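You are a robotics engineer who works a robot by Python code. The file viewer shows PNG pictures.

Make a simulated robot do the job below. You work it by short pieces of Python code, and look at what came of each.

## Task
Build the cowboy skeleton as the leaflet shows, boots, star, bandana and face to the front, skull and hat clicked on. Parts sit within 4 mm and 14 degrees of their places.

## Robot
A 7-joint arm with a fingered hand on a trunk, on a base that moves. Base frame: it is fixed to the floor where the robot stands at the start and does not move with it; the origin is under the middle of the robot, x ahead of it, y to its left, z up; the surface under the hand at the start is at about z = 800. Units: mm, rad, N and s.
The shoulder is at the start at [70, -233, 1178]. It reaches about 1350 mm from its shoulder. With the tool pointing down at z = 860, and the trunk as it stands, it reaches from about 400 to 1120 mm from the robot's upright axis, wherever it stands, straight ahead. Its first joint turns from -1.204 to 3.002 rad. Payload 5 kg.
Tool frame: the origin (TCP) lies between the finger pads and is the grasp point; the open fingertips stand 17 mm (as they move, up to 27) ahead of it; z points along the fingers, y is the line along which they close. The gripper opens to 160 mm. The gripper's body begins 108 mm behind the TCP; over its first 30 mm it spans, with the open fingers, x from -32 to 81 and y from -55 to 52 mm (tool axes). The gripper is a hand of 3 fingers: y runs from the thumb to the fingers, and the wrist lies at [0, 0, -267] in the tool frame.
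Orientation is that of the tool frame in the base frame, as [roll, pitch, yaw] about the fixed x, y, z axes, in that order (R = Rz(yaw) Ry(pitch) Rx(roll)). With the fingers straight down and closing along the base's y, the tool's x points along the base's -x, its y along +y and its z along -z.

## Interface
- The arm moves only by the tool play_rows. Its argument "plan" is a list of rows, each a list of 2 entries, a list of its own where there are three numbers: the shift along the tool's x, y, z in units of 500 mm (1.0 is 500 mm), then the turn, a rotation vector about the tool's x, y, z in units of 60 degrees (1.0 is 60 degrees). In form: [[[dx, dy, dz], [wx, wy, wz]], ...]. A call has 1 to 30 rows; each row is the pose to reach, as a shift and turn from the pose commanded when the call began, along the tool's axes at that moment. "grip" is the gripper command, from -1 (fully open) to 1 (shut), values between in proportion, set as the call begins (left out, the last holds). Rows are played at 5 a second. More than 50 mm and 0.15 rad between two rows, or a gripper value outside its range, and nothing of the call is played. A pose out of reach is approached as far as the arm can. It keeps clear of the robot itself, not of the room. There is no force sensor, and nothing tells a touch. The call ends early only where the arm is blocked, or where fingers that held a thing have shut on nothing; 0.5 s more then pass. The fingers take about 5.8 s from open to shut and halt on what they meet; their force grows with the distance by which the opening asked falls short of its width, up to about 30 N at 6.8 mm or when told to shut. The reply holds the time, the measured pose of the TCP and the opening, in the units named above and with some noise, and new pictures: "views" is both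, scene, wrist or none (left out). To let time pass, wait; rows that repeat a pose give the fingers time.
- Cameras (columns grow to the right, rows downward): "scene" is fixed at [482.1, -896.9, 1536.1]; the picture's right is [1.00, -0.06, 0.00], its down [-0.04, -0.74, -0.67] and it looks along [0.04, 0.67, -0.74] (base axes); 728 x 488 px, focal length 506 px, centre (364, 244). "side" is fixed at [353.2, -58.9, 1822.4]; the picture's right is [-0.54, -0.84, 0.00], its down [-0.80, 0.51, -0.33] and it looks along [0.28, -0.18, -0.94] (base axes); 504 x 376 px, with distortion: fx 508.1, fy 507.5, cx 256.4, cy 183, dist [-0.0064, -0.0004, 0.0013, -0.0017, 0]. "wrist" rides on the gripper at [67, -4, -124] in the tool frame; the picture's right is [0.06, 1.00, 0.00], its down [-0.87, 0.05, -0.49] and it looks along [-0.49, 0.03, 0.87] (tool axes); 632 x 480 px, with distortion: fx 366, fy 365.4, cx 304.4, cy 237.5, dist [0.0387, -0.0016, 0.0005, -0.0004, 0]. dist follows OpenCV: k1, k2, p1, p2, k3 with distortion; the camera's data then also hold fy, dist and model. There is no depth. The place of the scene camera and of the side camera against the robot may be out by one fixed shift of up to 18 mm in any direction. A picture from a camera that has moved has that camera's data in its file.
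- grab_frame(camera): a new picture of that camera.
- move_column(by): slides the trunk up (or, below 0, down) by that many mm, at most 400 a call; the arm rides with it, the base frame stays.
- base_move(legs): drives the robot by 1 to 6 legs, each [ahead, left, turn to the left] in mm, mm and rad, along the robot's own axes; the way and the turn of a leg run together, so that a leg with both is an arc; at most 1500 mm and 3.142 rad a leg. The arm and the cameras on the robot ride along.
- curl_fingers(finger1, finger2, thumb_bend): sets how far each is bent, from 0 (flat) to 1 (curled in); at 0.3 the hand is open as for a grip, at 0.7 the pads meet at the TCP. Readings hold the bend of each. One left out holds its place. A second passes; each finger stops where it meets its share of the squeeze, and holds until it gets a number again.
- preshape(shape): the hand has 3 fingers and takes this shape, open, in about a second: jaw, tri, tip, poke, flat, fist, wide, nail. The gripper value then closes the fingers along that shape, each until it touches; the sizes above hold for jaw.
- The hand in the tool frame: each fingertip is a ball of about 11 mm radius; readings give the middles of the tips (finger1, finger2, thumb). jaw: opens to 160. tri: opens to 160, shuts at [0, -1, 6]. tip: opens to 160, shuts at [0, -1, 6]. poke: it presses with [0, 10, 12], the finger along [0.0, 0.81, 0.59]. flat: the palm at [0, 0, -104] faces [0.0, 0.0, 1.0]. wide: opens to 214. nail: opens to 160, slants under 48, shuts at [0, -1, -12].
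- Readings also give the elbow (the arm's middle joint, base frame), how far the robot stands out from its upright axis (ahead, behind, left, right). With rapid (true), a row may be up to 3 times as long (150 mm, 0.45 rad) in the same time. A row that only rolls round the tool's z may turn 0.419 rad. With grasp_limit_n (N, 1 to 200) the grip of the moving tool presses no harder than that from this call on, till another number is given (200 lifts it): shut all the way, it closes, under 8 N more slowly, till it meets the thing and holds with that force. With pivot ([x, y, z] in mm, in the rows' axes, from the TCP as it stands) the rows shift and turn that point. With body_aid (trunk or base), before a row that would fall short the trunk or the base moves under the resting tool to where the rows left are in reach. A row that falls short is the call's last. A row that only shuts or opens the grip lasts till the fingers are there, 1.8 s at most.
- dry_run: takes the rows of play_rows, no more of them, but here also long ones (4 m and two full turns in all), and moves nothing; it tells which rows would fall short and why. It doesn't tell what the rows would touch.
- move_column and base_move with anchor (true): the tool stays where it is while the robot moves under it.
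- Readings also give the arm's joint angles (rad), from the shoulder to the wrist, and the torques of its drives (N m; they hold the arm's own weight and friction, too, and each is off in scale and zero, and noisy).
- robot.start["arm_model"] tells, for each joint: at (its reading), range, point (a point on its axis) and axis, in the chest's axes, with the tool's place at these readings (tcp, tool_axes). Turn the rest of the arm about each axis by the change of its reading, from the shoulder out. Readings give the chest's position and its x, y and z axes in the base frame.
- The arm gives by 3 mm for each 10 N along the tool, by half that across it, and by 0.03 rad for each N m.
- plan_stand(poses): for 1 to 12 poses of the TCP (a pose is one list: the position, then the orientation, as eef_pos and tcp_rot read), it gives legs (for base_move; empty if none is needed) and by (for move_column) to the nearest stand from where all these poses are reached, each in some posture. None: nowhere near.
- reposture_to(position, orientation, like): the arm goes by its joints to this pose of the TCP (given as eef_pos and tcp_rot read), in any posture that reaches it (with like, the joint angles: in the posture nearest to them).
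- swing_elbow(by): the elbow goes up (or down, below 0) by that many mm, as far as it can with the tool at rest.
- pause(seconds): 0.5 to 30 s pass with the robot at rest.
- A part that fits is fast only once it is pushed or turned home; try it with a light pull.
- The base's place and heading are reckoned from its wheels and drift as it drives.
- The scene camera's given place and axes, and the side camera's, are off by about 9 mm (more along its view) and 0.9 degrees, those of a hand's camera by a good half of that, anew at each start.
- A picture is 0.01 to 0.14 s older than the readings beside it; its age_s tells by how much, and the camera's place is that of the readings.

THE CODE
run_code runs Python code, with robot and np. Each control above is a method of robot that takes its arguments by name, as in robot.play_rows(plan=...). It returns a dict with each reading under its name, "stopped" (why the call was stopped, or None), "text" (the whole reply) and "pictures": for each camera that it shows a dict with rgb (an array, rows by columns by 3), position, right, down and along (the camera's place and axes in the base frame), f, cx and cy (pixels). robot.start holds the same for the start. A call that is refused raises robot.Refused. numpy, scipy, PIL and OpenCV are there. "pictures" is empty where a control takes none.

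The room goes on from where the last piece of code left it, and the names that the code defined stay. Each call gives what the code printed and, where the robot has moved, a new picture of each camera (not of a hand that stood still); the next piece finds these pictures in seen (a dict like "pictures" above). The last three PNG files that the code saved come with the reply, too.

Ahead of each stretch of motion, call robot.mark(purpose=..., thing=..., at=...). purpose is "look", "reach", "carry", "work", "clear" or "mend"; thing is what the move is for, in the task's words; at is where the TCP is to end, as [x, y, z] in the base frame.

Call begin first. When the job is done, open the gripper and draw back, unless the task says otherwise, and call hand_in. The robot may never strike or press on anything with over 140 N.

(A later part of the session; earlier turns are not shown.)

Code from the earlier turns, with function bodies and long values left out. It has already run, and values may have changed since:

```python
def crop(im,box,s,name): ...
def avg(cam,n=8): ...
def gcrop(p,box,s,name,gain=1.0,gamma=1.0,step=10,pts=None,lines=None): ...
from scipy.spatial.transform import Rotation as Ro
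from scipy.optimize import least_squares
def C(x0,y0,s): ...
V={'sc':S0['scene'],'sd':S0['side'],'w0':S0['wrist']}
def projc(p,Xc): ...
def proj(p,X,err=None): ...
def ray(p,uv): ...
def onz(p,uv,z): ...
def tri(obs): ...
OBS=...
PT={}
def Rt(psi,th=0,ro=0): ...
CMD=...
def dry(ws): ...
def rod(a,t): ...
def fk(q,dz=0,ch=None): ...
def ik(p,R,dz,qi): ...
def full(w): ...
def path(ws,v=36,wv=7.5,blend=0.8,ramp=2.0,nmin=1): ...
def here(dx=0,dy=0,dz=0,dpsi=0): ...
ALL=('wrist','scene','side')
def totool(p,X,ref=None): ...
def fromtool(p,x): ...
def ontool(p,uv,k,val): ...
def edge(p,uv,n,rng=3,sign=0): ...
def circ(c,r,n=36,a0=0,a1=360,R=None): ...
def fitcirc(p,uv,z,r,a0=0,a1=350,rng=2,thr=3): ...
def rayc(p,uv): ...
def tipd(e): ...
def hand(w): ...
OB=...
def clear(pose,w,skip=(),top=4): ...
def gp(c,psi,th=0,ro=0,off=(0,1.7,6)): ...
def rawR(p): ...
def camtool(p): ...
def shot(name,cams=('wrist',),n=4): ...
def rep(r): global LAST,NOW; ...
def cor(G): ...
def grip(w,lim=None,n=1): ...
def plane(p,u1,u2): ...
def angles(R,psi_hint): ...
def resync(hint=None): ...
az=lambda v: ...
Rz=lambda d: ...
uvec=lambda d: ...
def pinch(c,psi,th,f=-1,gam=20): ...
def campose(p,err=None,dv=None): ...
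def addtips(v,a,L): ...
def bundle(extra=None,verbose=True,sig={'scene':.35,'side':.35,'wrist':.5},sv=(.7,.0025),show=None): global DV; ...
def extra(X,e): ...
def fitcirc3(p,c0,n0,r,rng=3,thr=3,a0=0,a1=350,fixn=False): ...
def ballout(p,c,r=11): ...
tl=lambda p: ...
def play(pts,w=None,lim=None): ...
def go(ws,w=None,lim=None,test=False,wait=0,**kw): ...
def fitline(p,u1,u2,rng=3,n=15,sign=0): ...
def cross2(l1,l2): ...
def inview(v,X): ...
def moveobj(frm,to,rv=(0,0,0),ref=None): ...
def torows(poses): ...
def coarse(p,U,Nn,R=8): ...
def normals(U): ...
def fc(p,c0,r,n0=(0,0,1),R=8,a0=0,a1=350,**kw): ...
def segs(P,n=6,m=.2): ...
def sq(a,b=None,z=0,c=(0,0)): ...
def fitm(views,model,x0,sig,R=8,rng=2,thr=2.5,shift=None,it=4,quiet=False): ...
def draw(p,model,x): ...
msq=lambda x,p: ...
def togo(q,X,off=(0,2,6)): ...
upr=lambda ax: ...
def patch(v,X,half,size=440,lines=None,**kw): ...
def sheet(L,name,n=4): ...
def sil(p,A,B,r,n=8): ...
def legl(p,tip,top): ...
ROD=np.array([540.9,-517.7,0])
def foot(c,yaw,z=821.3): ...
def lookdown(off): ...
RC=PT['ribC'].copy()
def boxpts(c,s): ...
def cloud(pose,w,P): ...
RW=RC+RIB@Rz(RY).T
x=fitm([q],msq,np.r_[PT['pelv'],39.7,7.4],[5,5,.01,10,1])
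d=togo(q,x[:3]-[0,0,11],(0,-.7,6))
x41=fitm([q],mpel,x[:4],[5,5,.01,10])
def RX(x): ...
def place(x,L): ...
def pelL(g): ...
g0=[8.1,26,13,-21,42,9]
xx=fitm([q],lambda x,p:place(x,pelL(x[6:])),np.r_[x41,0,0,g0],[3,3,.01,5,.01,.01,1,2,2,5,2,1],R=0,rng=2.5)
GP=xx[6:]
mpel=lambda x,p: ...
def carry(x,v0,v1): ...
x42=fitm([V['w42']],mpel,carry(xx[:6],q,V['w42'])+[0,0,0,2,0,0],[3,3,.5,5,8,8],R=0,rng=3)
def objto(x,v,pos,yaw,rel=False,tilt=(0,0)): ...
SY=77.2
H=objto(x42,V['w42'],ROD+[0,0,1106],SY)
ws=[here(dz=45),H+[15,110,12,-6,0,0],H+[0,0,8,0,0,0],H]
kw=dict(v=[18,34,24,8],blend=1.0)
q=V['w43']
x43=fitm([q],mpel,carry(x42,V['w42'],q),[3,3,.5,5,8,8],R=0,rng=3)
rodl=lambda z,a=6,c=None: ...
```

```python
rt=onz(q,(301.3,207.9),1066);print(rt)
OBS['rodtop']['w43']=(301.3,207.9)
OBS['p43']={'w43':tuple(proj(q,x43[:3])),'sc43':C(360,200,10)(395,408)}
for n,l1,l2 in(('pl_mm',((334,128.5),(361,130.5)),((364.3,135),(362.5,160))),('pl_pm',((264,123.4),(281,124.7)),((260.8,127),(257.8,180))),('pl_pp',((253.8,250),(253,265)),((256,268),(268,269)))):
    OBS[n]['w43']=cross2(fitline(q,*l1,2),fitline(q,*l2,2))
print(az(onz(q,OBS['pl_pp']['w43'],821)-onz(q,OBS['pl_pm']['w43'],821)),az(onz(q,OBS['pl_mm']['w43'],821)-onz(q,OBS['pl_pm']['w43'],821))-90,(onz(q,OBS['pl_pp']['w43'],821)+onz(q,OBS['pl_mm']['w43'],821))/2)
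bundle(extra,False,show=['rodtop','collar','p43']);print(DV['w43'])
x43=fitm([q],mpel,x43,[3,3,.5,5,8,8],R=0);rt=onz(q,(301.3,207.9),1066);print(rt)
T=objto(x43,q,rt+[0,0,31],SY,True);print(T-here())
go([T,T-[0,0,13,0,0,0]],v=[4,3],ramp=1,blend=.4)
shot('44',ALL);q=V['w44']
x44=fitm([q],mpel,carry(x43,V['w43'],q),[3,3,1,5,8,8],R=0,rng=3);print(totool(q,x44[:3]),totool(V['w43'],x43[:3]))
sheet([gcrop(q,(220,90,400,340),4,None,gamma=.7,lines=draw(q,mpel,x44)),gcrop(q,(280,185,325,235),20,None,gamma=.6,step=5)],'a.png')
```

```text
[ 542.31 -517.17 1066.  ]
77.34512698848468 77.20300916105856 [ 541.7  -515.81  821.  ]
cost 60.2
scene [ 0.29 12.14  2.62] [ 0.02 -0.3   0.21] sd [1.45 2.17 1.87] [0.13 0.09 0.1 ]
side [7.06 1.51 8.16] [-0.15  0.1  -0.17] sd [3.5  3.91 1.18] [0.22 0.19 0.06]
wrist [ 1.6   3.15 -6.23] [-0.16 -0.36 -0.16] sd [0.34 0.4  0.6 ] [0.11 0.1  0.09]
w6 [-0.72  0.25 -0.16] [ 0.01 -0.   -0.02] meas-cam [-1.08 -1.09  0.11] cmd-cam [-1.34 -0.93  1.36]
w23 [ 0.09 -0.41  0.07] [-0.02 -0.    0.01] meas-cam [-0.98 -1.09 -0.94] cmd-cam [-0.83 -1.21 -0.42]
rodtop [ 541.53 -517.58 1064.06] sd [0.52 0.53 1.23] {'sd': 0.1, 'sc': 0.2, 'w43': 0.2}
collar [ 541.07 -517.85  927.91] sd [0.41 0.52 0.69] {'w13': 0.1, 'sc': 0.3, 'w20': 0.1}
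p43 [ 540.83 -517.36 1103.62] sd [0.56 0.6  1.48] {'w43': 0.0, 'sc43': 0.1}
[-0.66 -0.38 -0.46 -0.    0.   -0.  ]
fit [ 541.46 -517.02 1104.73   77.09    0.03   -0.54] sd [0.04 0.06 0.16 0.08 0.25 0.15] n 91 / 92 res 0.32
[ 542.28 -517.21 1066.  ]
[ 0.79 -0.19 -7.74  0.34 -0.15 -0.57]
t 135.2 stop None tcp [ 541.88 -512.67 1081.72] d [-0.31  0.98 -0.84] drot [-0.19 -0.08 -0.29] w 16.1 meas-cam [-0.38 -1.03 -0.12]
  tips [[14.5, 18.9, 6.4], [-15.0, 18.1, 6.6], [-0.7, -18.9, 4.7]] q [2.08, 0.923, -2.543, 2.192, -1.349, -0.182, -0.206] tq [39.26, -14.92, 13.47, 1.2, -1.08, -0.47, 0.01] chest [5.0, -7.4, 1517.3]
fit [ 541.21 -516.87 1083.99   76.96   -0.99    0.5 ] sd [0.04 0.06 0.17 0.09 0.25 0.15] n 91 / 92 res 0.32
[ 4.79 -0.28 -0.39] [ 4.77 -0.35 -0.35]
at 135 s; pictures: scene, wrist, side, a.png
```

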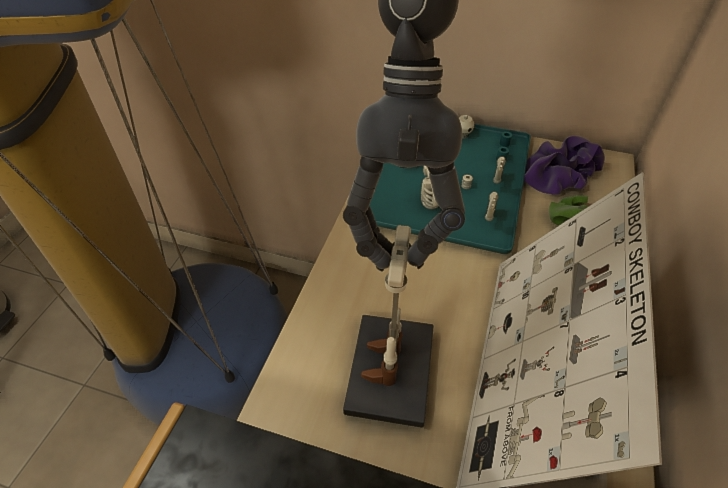

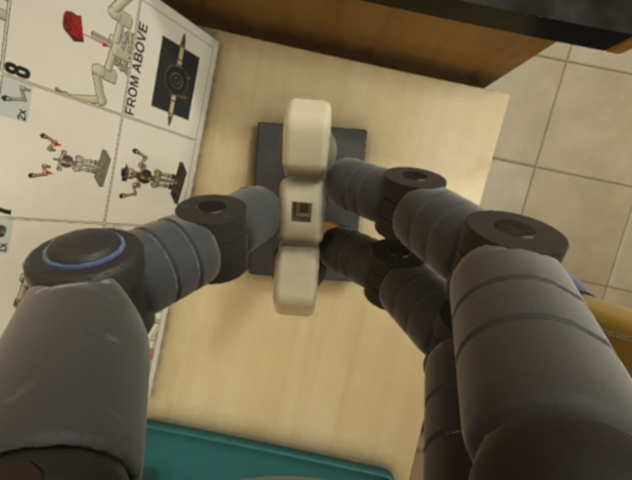

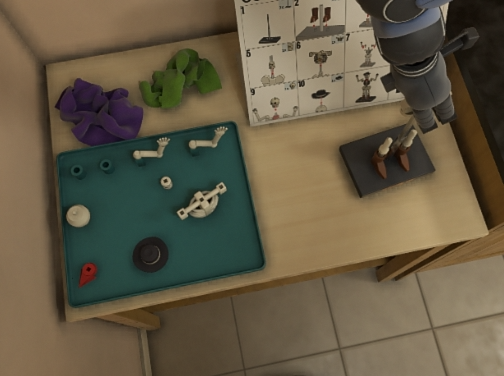

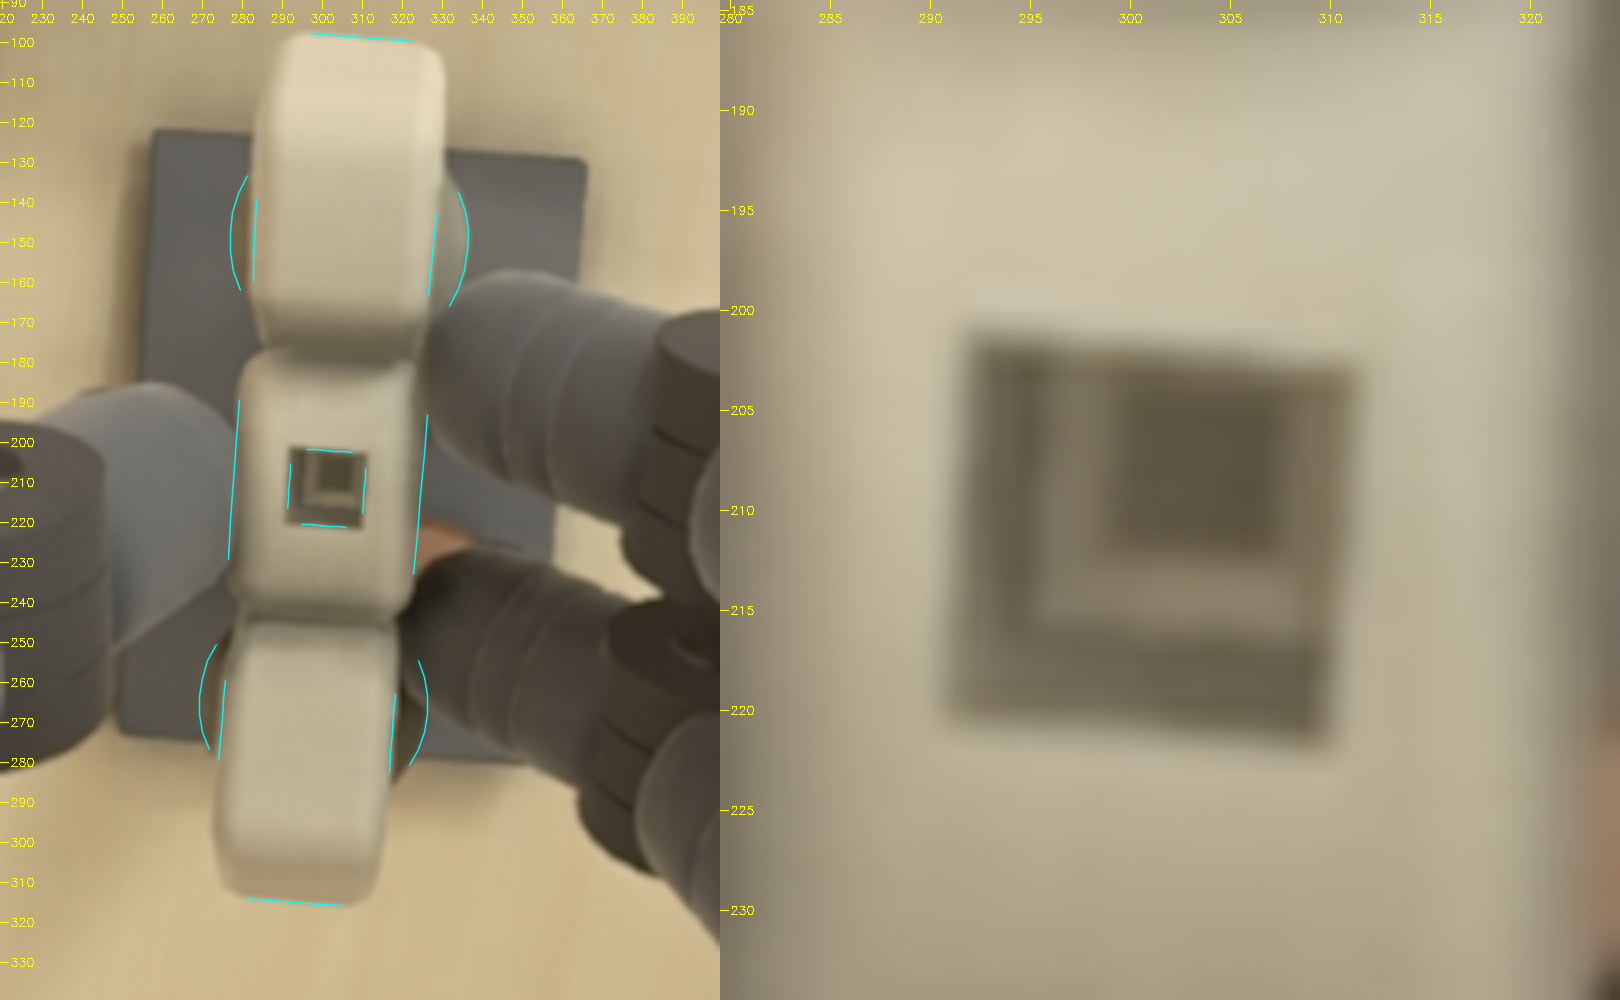

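```python
go([here(.5,-.1,-8),here(.2,-.4,-113)],v=[5,11],ramp=2,blend=.5)
shot('45',ALL);q=V['w45']
mpel2=lambda x,p:place(x,pelL(GP)[4:])
x45=fitm([q],mpel2,carry(x44,V['w44'],q),[3,3,1,5,8,8],R=0,rng=3);print(totool(q,x45[:3]))
gcrop(q,(220,90,400,340),4,'a.png',gamma=.7,lines=draw(q,mpel2,x45))
sheet([gcrop(V['sc45'],(355,280,435,370),10,None,gamma=0.7),gcrop(V['sd45'],(365,90,445,180),10,None,gamma=0.7)],'b.png')
print('legtops',tri({'sd43':(406.2,132),'sc43':(390.7,338.7)}),onz(V['sd43'],(389.5,139.3),936),onz(V['sc43'],(390.7,338.7),936))
```

```text
t 138.5 stop None tcp [ 543.44 -512.33  969.9 ] d [1.05 1.72 0.34] drot [-0.26 -0.07 -0.19] w 16.3 meas-cam [-0.14 -2.57  2.  ]
  tips [[14.6, 20.2, 6.0], [-15.4, 20.6, 5.4], [-0.7, -18.9, 4.7]] q [1.792, 0.93, -2.431, 2.072, -1.302, -0.335, -0.232] tq [42.59, -7.33, 14.74, 2.13, -0.33, -1.18, -0.06] chest [5.7, -8.0, 1520.2]
fit [ 541.84 -516.68  972.04   77.15   -0.93    0.13] sd [0.06 0.2  0.23 0.09 0.63 0.23] n 63 / 68 res 0.29
[ 5.06  0.6  -0.15]
legtops [ 539.93 -534.19  923.59] [ 546.31 -491.31  936.  ] [ 534.7  -542.64  936.  ]
at 138 s; pictures: scene, wrist, side, a.png, b.png
```

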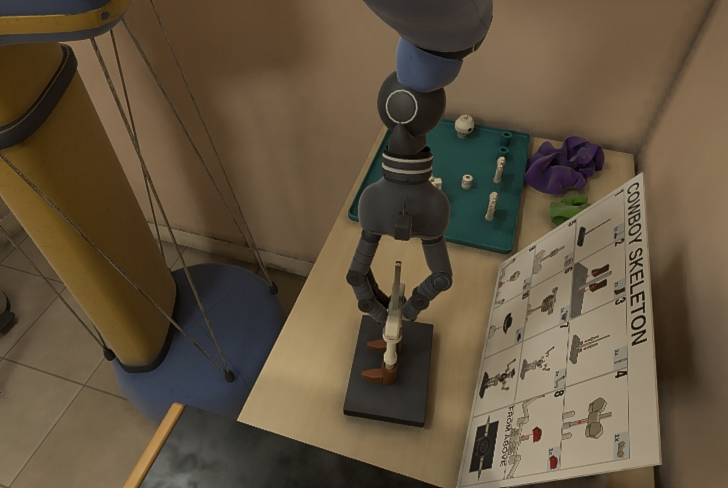

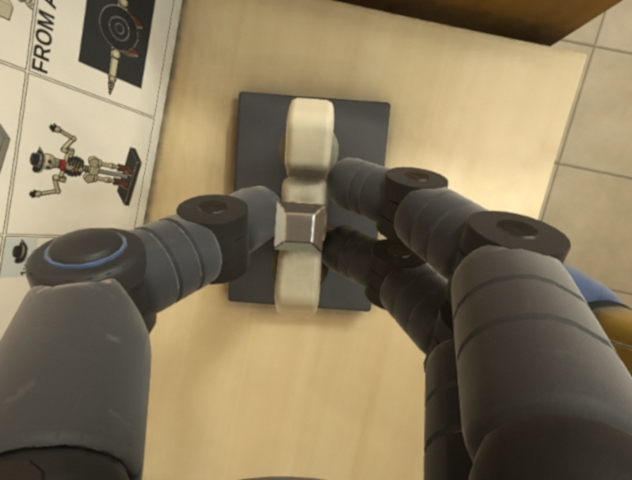

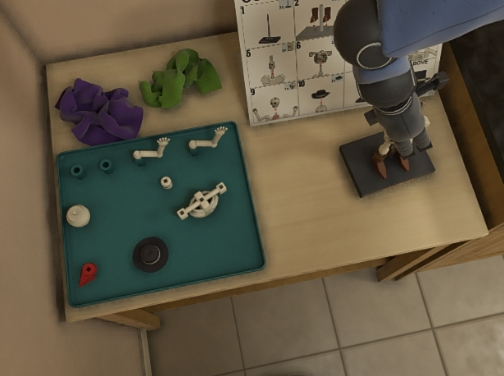

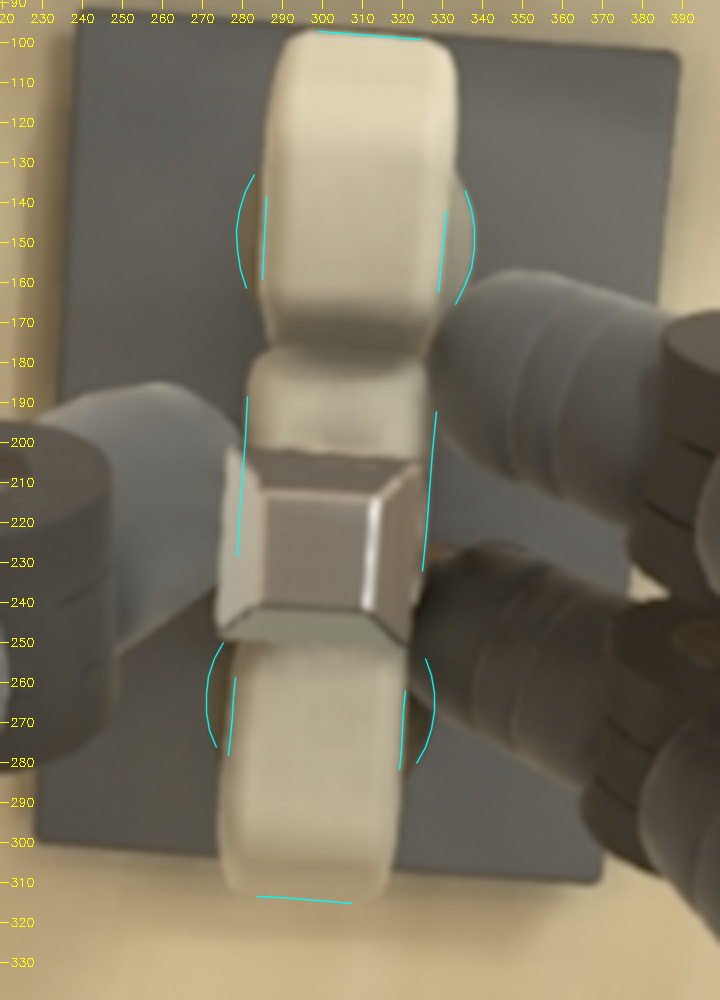

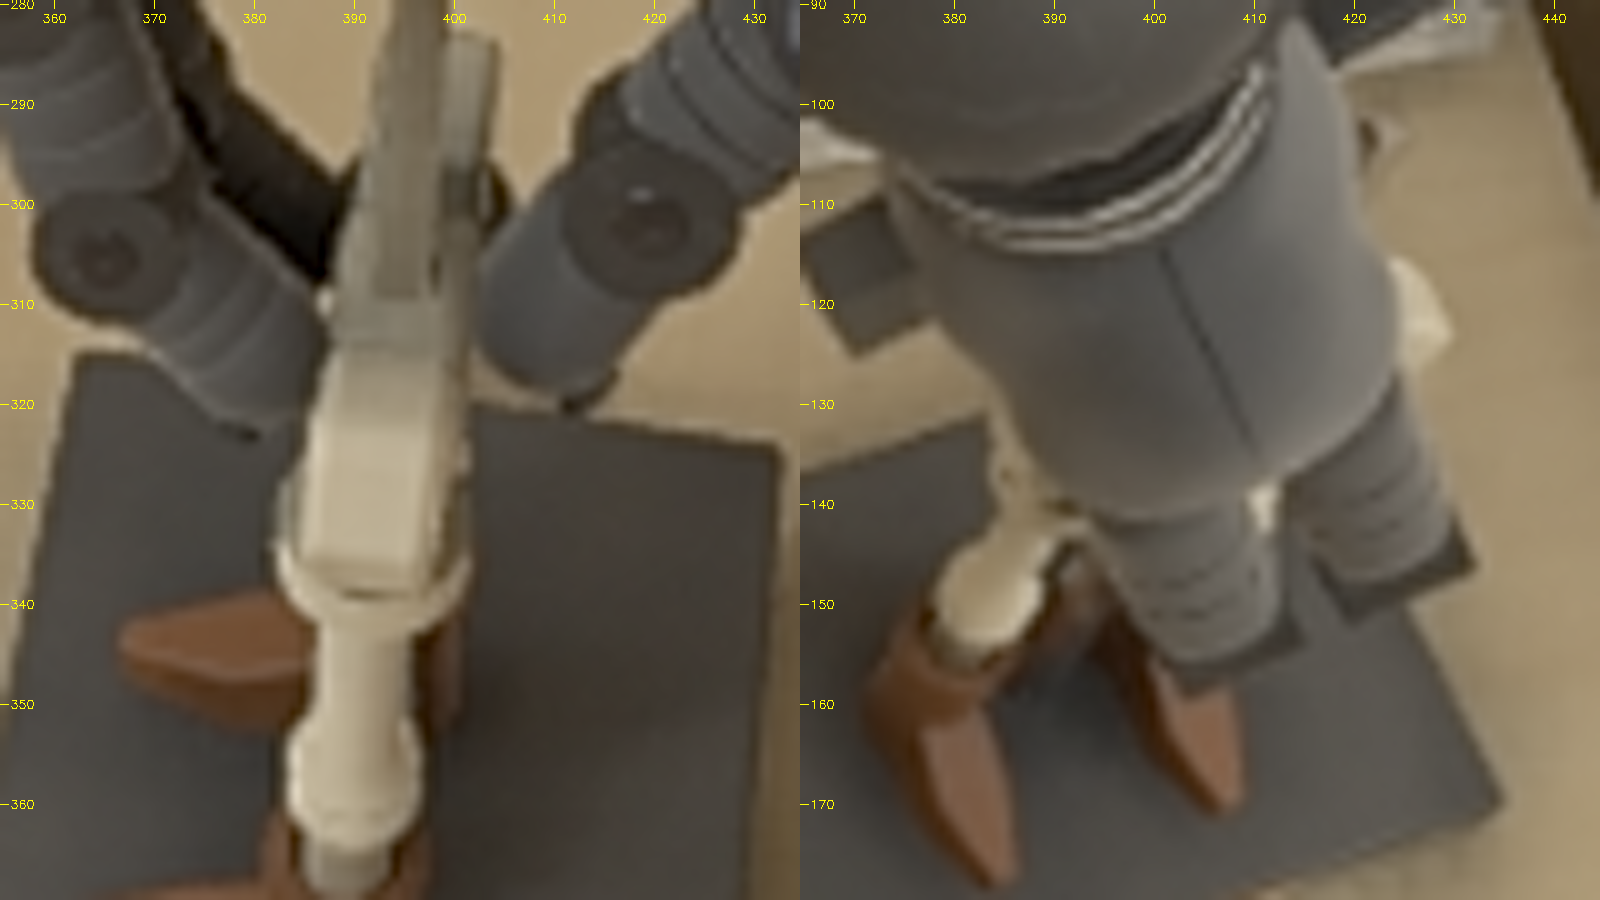

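```python
go([here(-1.3,0,-4),here(-1.3,0,-16.5)],v=4,ramp=1.2,blend=.4)
shot('46',ALL);q=V['w46']
x46=fitm([q],mpel2,carry(x45,V['w45'],q),[3,3,2,5,8,8],R=0,rng=3.5);print(totool(q,x46[:3]))
gcrop(q,(220,90,400,340),4,'a.png',gamma=.7,lines=draw(q,mpel2,x46))
sheet([gcrop(V['sc46'],(355,280,435,370),10,None,gamma=0.7),np.ascontiguousarray(np.rot90(gcrop(q,(0,90,150,220),6,None),-1))],'b.png')
```

```text
t 140.0 stop None tcp [ 541.63 -513.85  953.81] d [0.54 0.2  0.75] drot [-0.27 -0.19 -0.26] w 16.2 meas-cam [-0.63 -0.75 -0.91]
  tips [[14.5, 18.5, 6.3], [-15.4, 19.2, 5.6], [-0.7, -18.9, 4.7]] q [1.763, 0.925, -2.431, 2.058, -1.283, -0.356, -0.234] tq [41.04, -4.63, 12.37, 3.83, -1.47, -0.42, -0.03] chest [6.6, -7.6, 1520.5]
fit [ 541.28 -518.06  956.36   76.47   -1.59    0.26] sd [0.06 0.19 0.19 0.09 0.62 0.21] n 55 / 68 res 0.18
[ 4.85 -0.61 -0.66]
at 140 s; pictures: scene, wrist, side, a.png, b.png
```

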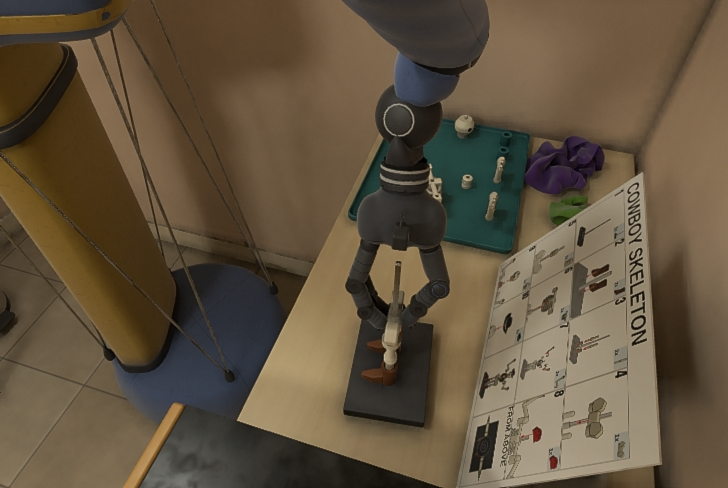

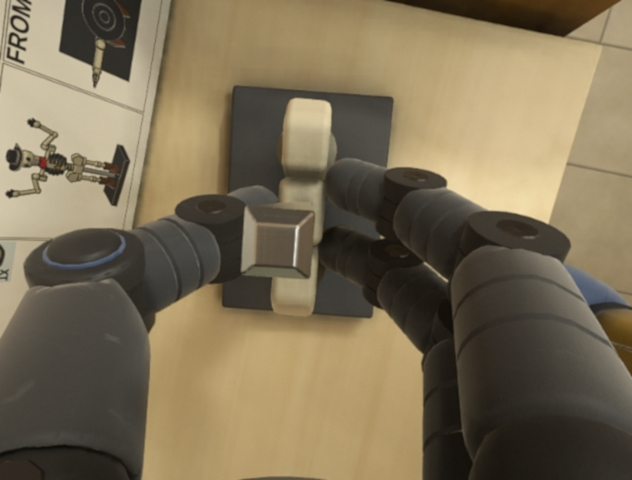

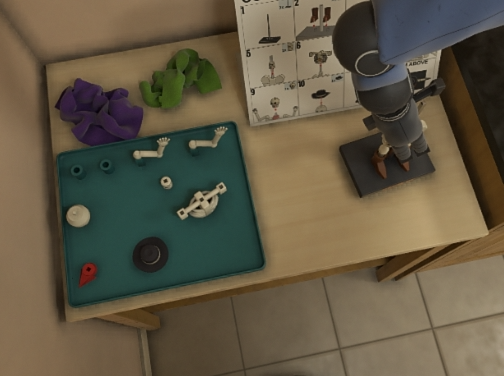

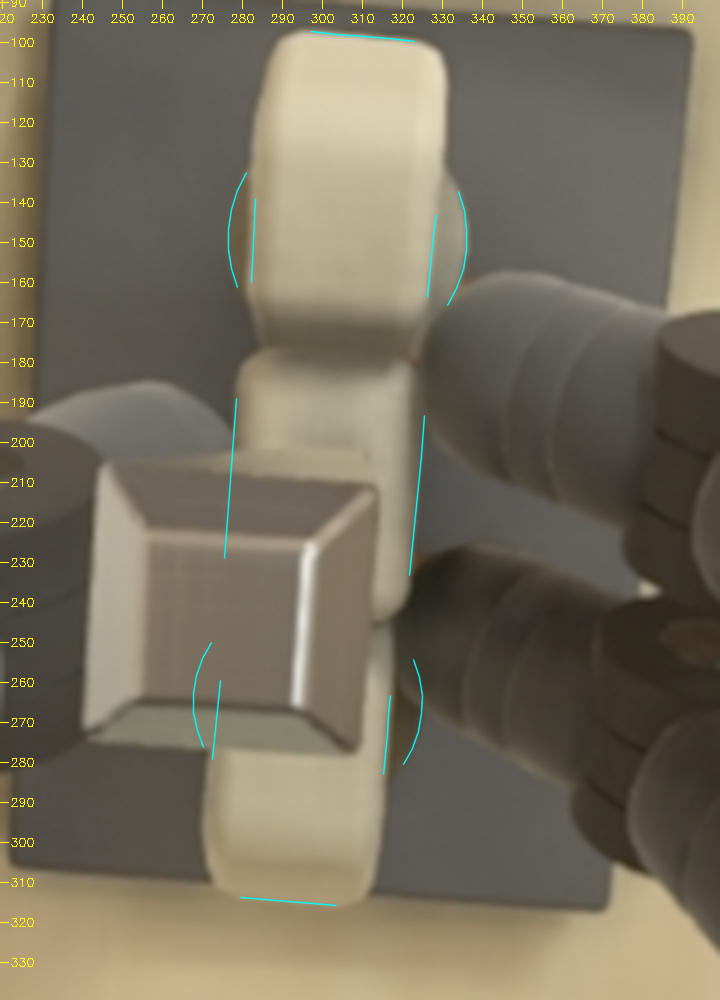

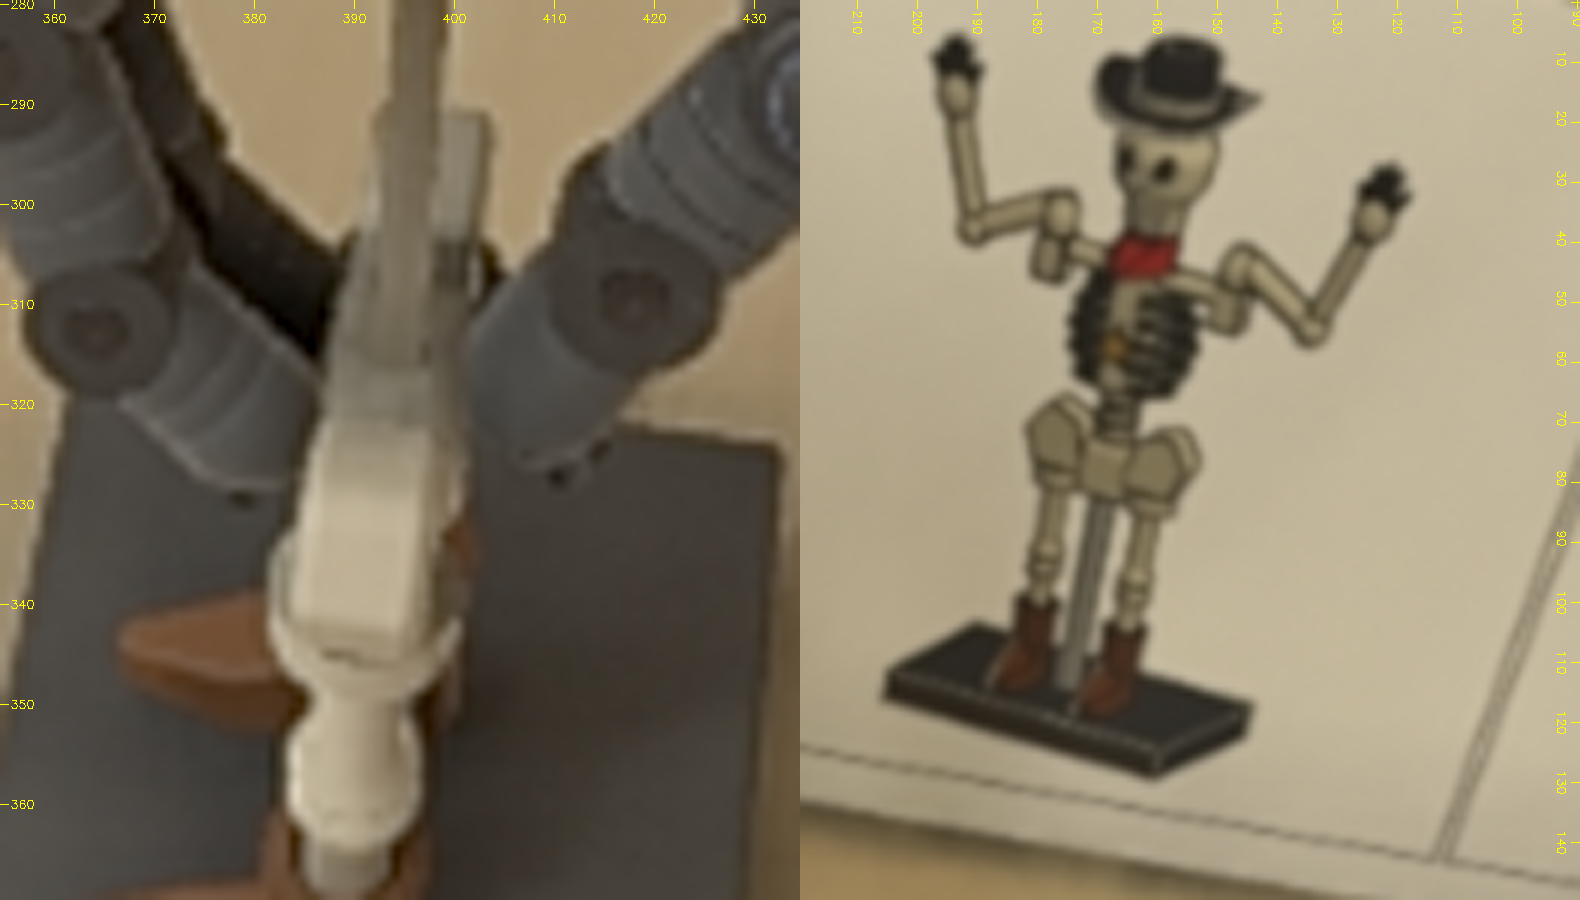

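```python
OB['armB2']=([813,-75,853],[798,-113,842],8);OB['armA']=([772.5,-181.5,810],[772.5,-181.5,855],9);OB['armA2']=([772.5,-181.5,853],[757,-220,842],8)
SP=PT['spine'].copy()
G=gp(SP-[0,0,9],169.7,0,-2,(0,2.5,6));print(G,clear(G,28),cloud(G,28,RW))
ws=[here(1,4,26),here(14,62,52)]
robot.mark(purpose='clear',thing='pelvis',at=list(ws[-1][:3]))
go(ws,w=36,wait=3,v=[13,28])
shot('47',ALL)
robot.mark(purpose='reach',thing='spine piece',at=list(G[:3]))
ws=[(660,-230,985,205,-10,0),G+[-5,0,95,2,0,0],G+[0,0,32,0,0,0]]
kw=dict(v=[40,40,22],blend=1.1)
pts=go(ws,test=True,**kw);print(min(clear(p,30,top=1) for p in pts),min(cloud(p,28,RW) for p in pts))
go(ws,w=28,**kw)
shot('48',ALL);q=V['w48']
x=fitm([q],msq,np.r_[SP,-10.3,7.4],[5,5,.01,10,1])
gcrop(q,(240,130,380,260),7,'a.png',lines=draw(q,msq,x))
sheet([gcrop(V['sc48'],(355,290,435,390),9,None,gamma=0.7),gcrop(V['sd48'],(360,85,440,185),9,None,gamma=0.7)],'b.png')
sheet([patch('w47',ROD+[0,0,940],60,700),patch('w48',RC-[0,0,20],60,700)],'c.png')
```

```text
[740.21 -98.32 828.52 169.7    0.    -2.  ] [(18.9, 'handB', 'box'), (28.2, 'armA', 'tm'), (29.9, 'armA2', 'tm'), (30.1, 'armB', 'f-15d')] (41.7, 'tm')
t 143.2 stop None tcp [ 555.8  -451.85 1005.51] d [0.71 0.2  0.46] drot [-0.23 -0.18 -0.2 ] w 34.7 meas-cam [-0.8  -1.75 -0.91]
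  tips [[15.1, 27.8, 5.8], [-15.5, 28.1, 6.0], [-0.4, -30.5, 5.1]] q [1.81, 0.834, -2.372, 2.122, -1.363, -0.26, -0.098] tq [43.53, -5.36, 13.08, 2.99, -1.41, -0.17, -0.08] chest [6.9, -7.6, 1520.5]
17 rows: every row is in reach
[(29.2, 'handB', 'f-15d')] (47.4, 'td')
t 147.1 stop None tcp [740.24 -99.19 863.39] d [ 0.03 -0.87  2.87] drot [-0.33  0.04  0.23] w 29.8 meas-cam [-0.24  0.19 -1.19]
  tips [[13.9, 23.6, 5.5], [-15.2, 25.0, 5.9], [0.2, -26.4, 3.5]] q [1.428, 0.454, -2.0, 1.606, -1.051, -0.143, 1.312] tq [56.32, 1.34, 17.02, 3.62, 0.11, -0.12, -0.05] chest [8.2, -6.3, 1518.9]
fit [740.34 -98.69 831.61 -10.73   7.6 ] sd [0.06 0.06 0.01 1.59 0.08] n 24 / 24 res 0.06
at 147 s; pictures: scene, wrist, side, a.png, b.png, c.png
```

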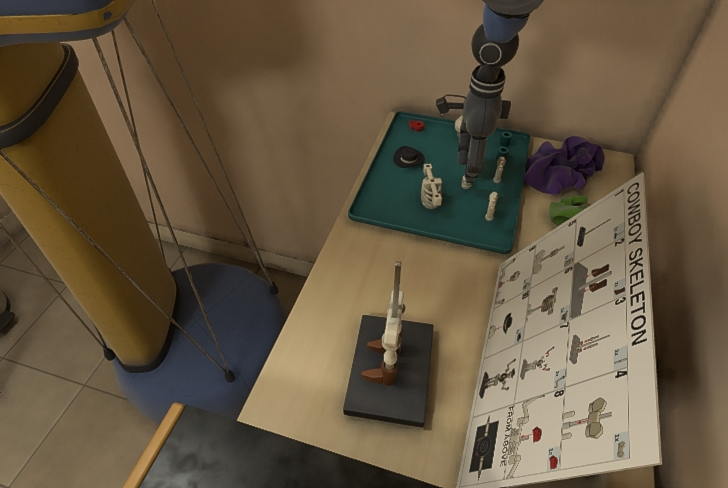

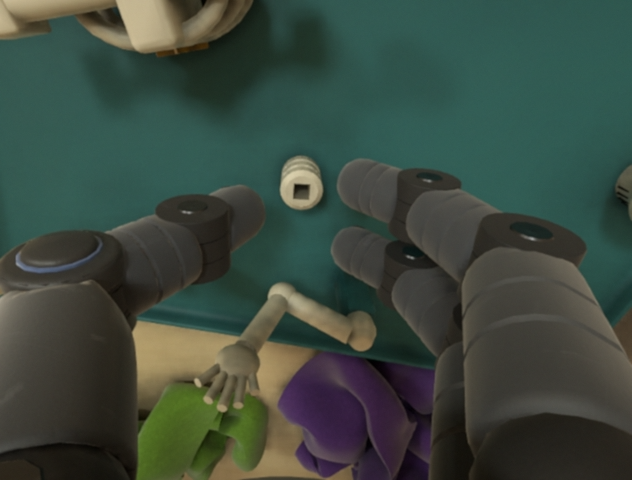

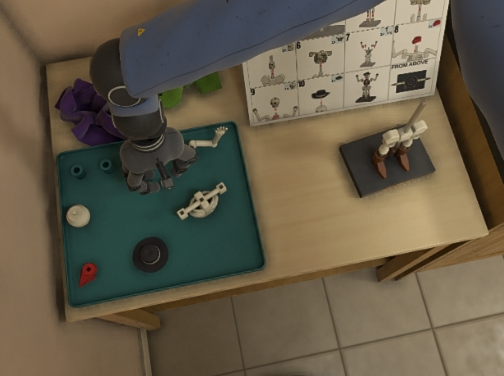

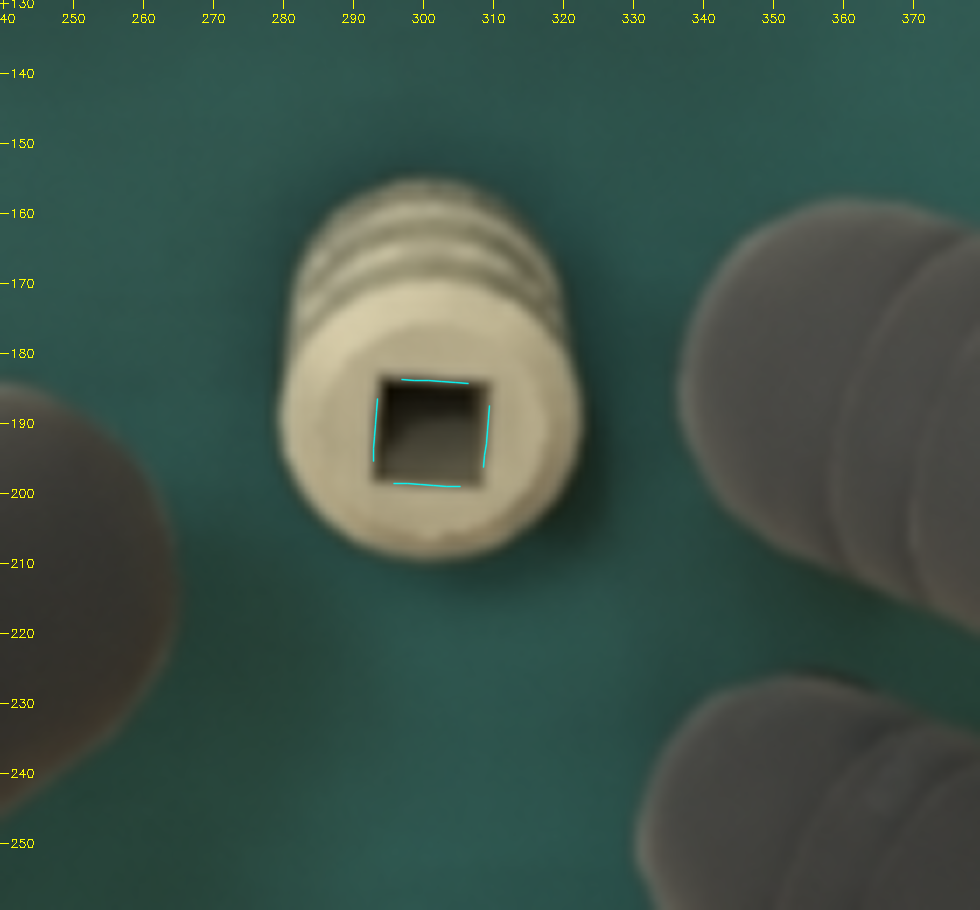

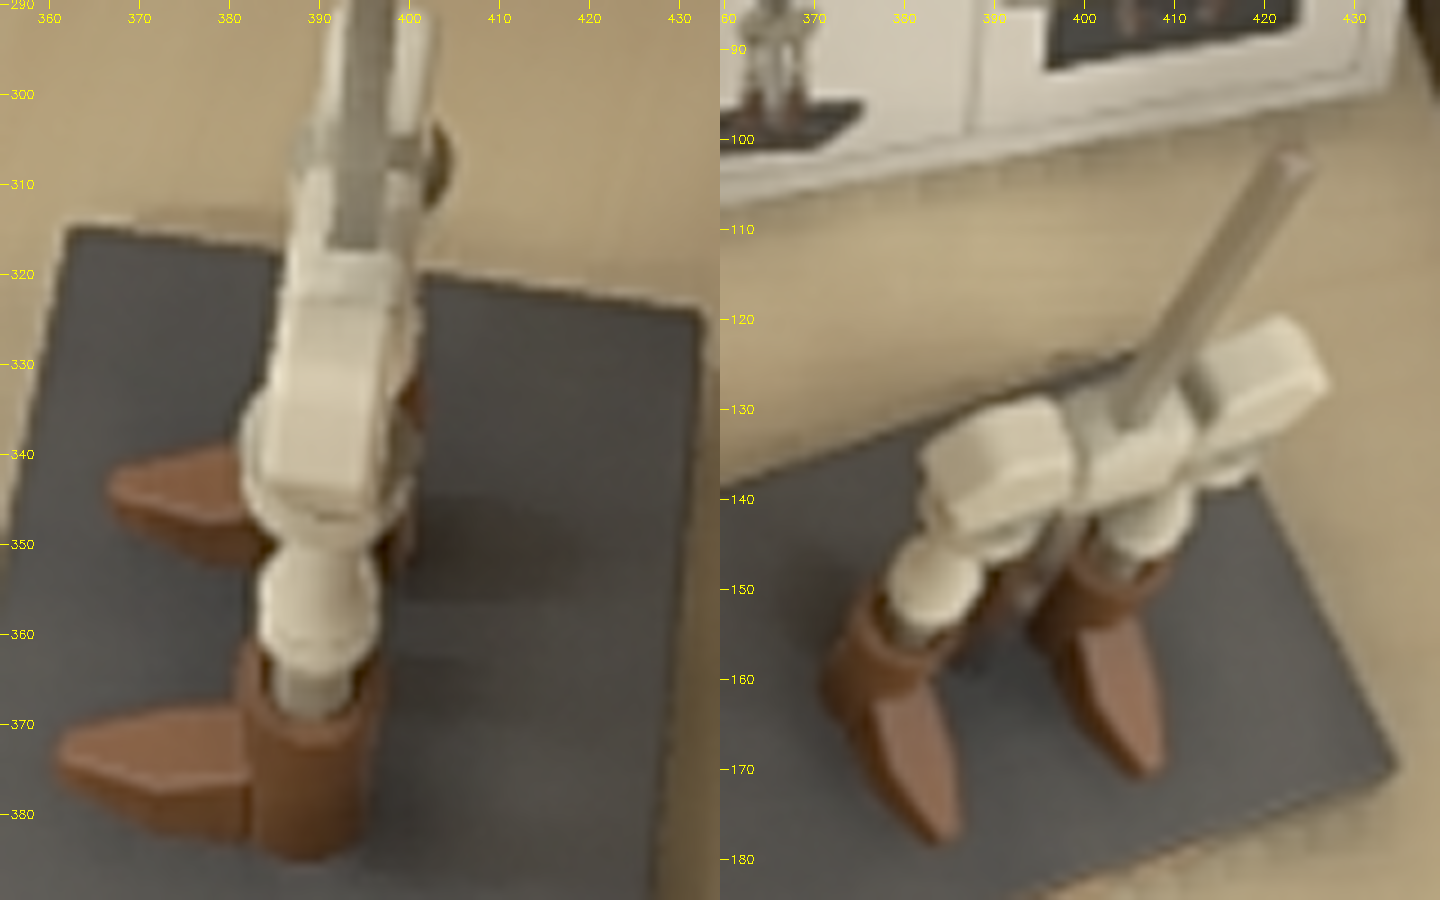

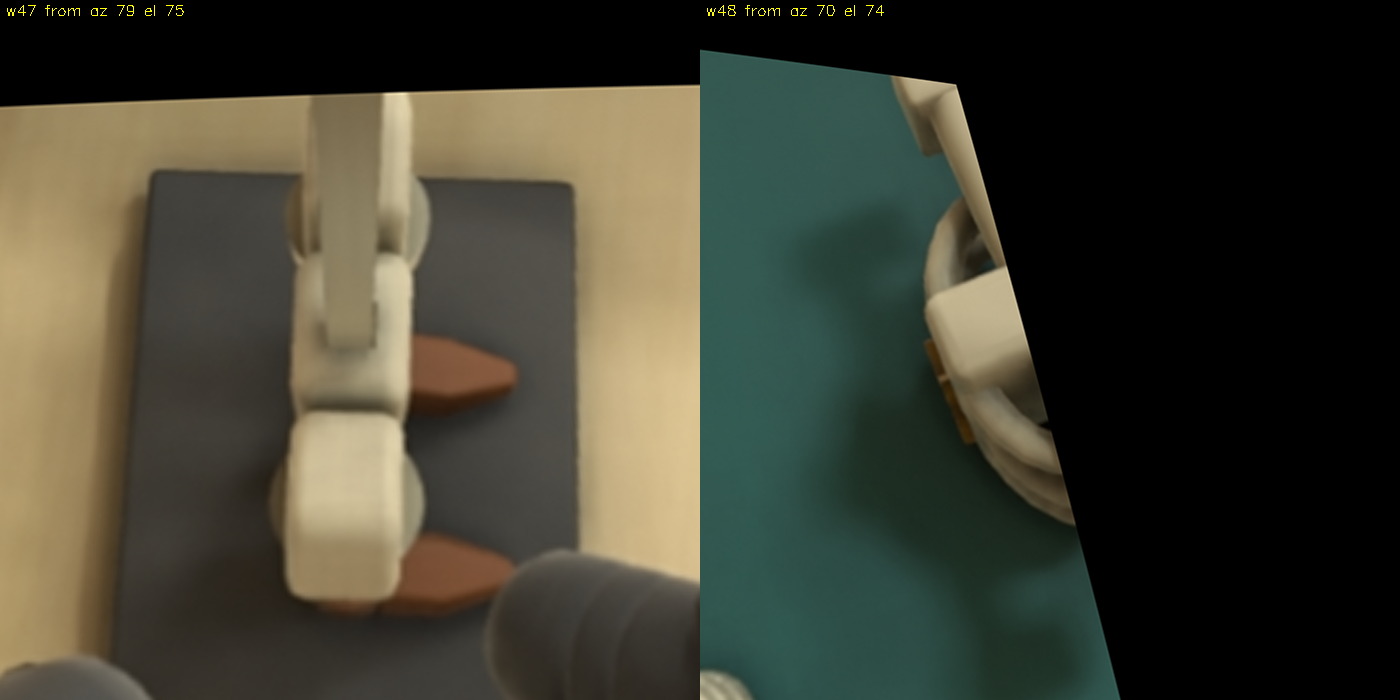

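```python
import inspect
q=V['w48']
print(q['tcp'],q['tips'], totool(q,x[:3]))
gcrop(q,(0,0,632,480),2,'a.png',step=50)
print([k for k in V])
shot('48b',ALL)
gcrop(V['sc48b'],(0,0,728,488),2,'b.png',step=50)
gcrop(V['sd48b'],(0,0,504,376),2,'c.png',step=50)
print(OB)
```

```text
[740.24 -99.19 863.39] [[ 13.9  23.6   5.5]
 [-15.2  25.    5.9]
 [  0.2 -26.4   3.5]] [ 0.   -0.43 31.78]
['sc', 'sd', 'w0', 'w1', 'sc1', 'sd1', 'w2', 'sc2', 'sd2', 'w3', 'sc3', 'sd3', 'w4', 'sc4', 'sd4', 'w5', 'sc5', 'sd5', 'w6', 'sc6', 'sd6', 'w7', 'w8', 'sc8', 'sd8', 'w9', 'sc9', 'sd9', 'w10', 'sc10', 'sd10', 'w11', 'w12', 'w13', 'sc13', 'sd13', 'w14', 'sc14', 'sd14', 'w15', 'sc15', 'sd15', 'w16', 'sc16', 'sd16', 'w17', 'sc17', 'sd17', 'w18', 'w19', 'sc19', 'sd19', 'w20', 'sc20', 'sd20', 'w21', 'sc21', 'sd21', 'w22', 'sc22', 'sd22', 'w23', 'sc23', 'sd23', 'w24', 'sc24', 'sd24', 'w25', 'sc25', 'sd25', 'w26', 'w27', 'sc27', 'sd27', 'w28', 'sc28', 'sd28', 'w29', 'sc29', 'sd29', 'w30', 'sc30', 'sd30', 'w31', 'sc31', 'sd31', 'w32', 'sc32', 'sd32', 'w33', 'sc33', 'sd33', 'w34', 'sc34', 'sd34', 'w35', 'sc35', 'sd35', 'w36', 'w37', 'sc37', 'sd37', 'w38', 'sc38', 'sd38', 'w39', 'sc39', 'sd39', 'w40', 'sc40', 'sd40', 'w41', 'w42', 'sc42', 'sd42', 'w43', 'sc43', 'sd43', 'w44', 'sc44', 'sd44', 'w45', 'sc45', 'sd45', 'w46', 'sc46', 'sd46', 'w47', 'sc47', 'sd47', 'w48', 'sc48', 'sd48']
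{'skull': ([768.2, 86.2, 832], [768.2, 86.2, 836], 24), 'armB': ([812.5, -74.4, 805.0], [812.5, -74.4, 855], 9), 'rod': ([541, -517.8, 820], [541, -517.8, 1063], 4.5), 'post': ([541, -517.8, 820], [541, -517.8, 922], 6.5), 'rib': ([660.5, -181.5, 854], [655.2, -90.4, 854], 12), 'bootM': ([535.8, -541.4, 825], [535.8, -541.4, 858], 12), 'handA': ([757, -222, 850], [752, -236, 915], 14), 'handB': ([797, -115, 850], [792, -129, 915], 14), 'bootP': ([546.4, -492.8, 825], [546.4, -492.8, 858], 12), 'legP': ([546.4, -492.5, 835], [546.4, -492.5, 931], 6), 'legM': ([535.2, -542.8, 835], [535.2, -542.8, 931], 6), 'armB2': ([813, -75, 853], [798, -113, 842], 8), 'armA': ([772.5, -181.5, 810], [772.5, -181.5, 855], 9), 'armA2': ([772.5, -181.5, 853], [757, -220, 842], 8)}
at 147 s; pictures: a.png, b.png, c.png
```

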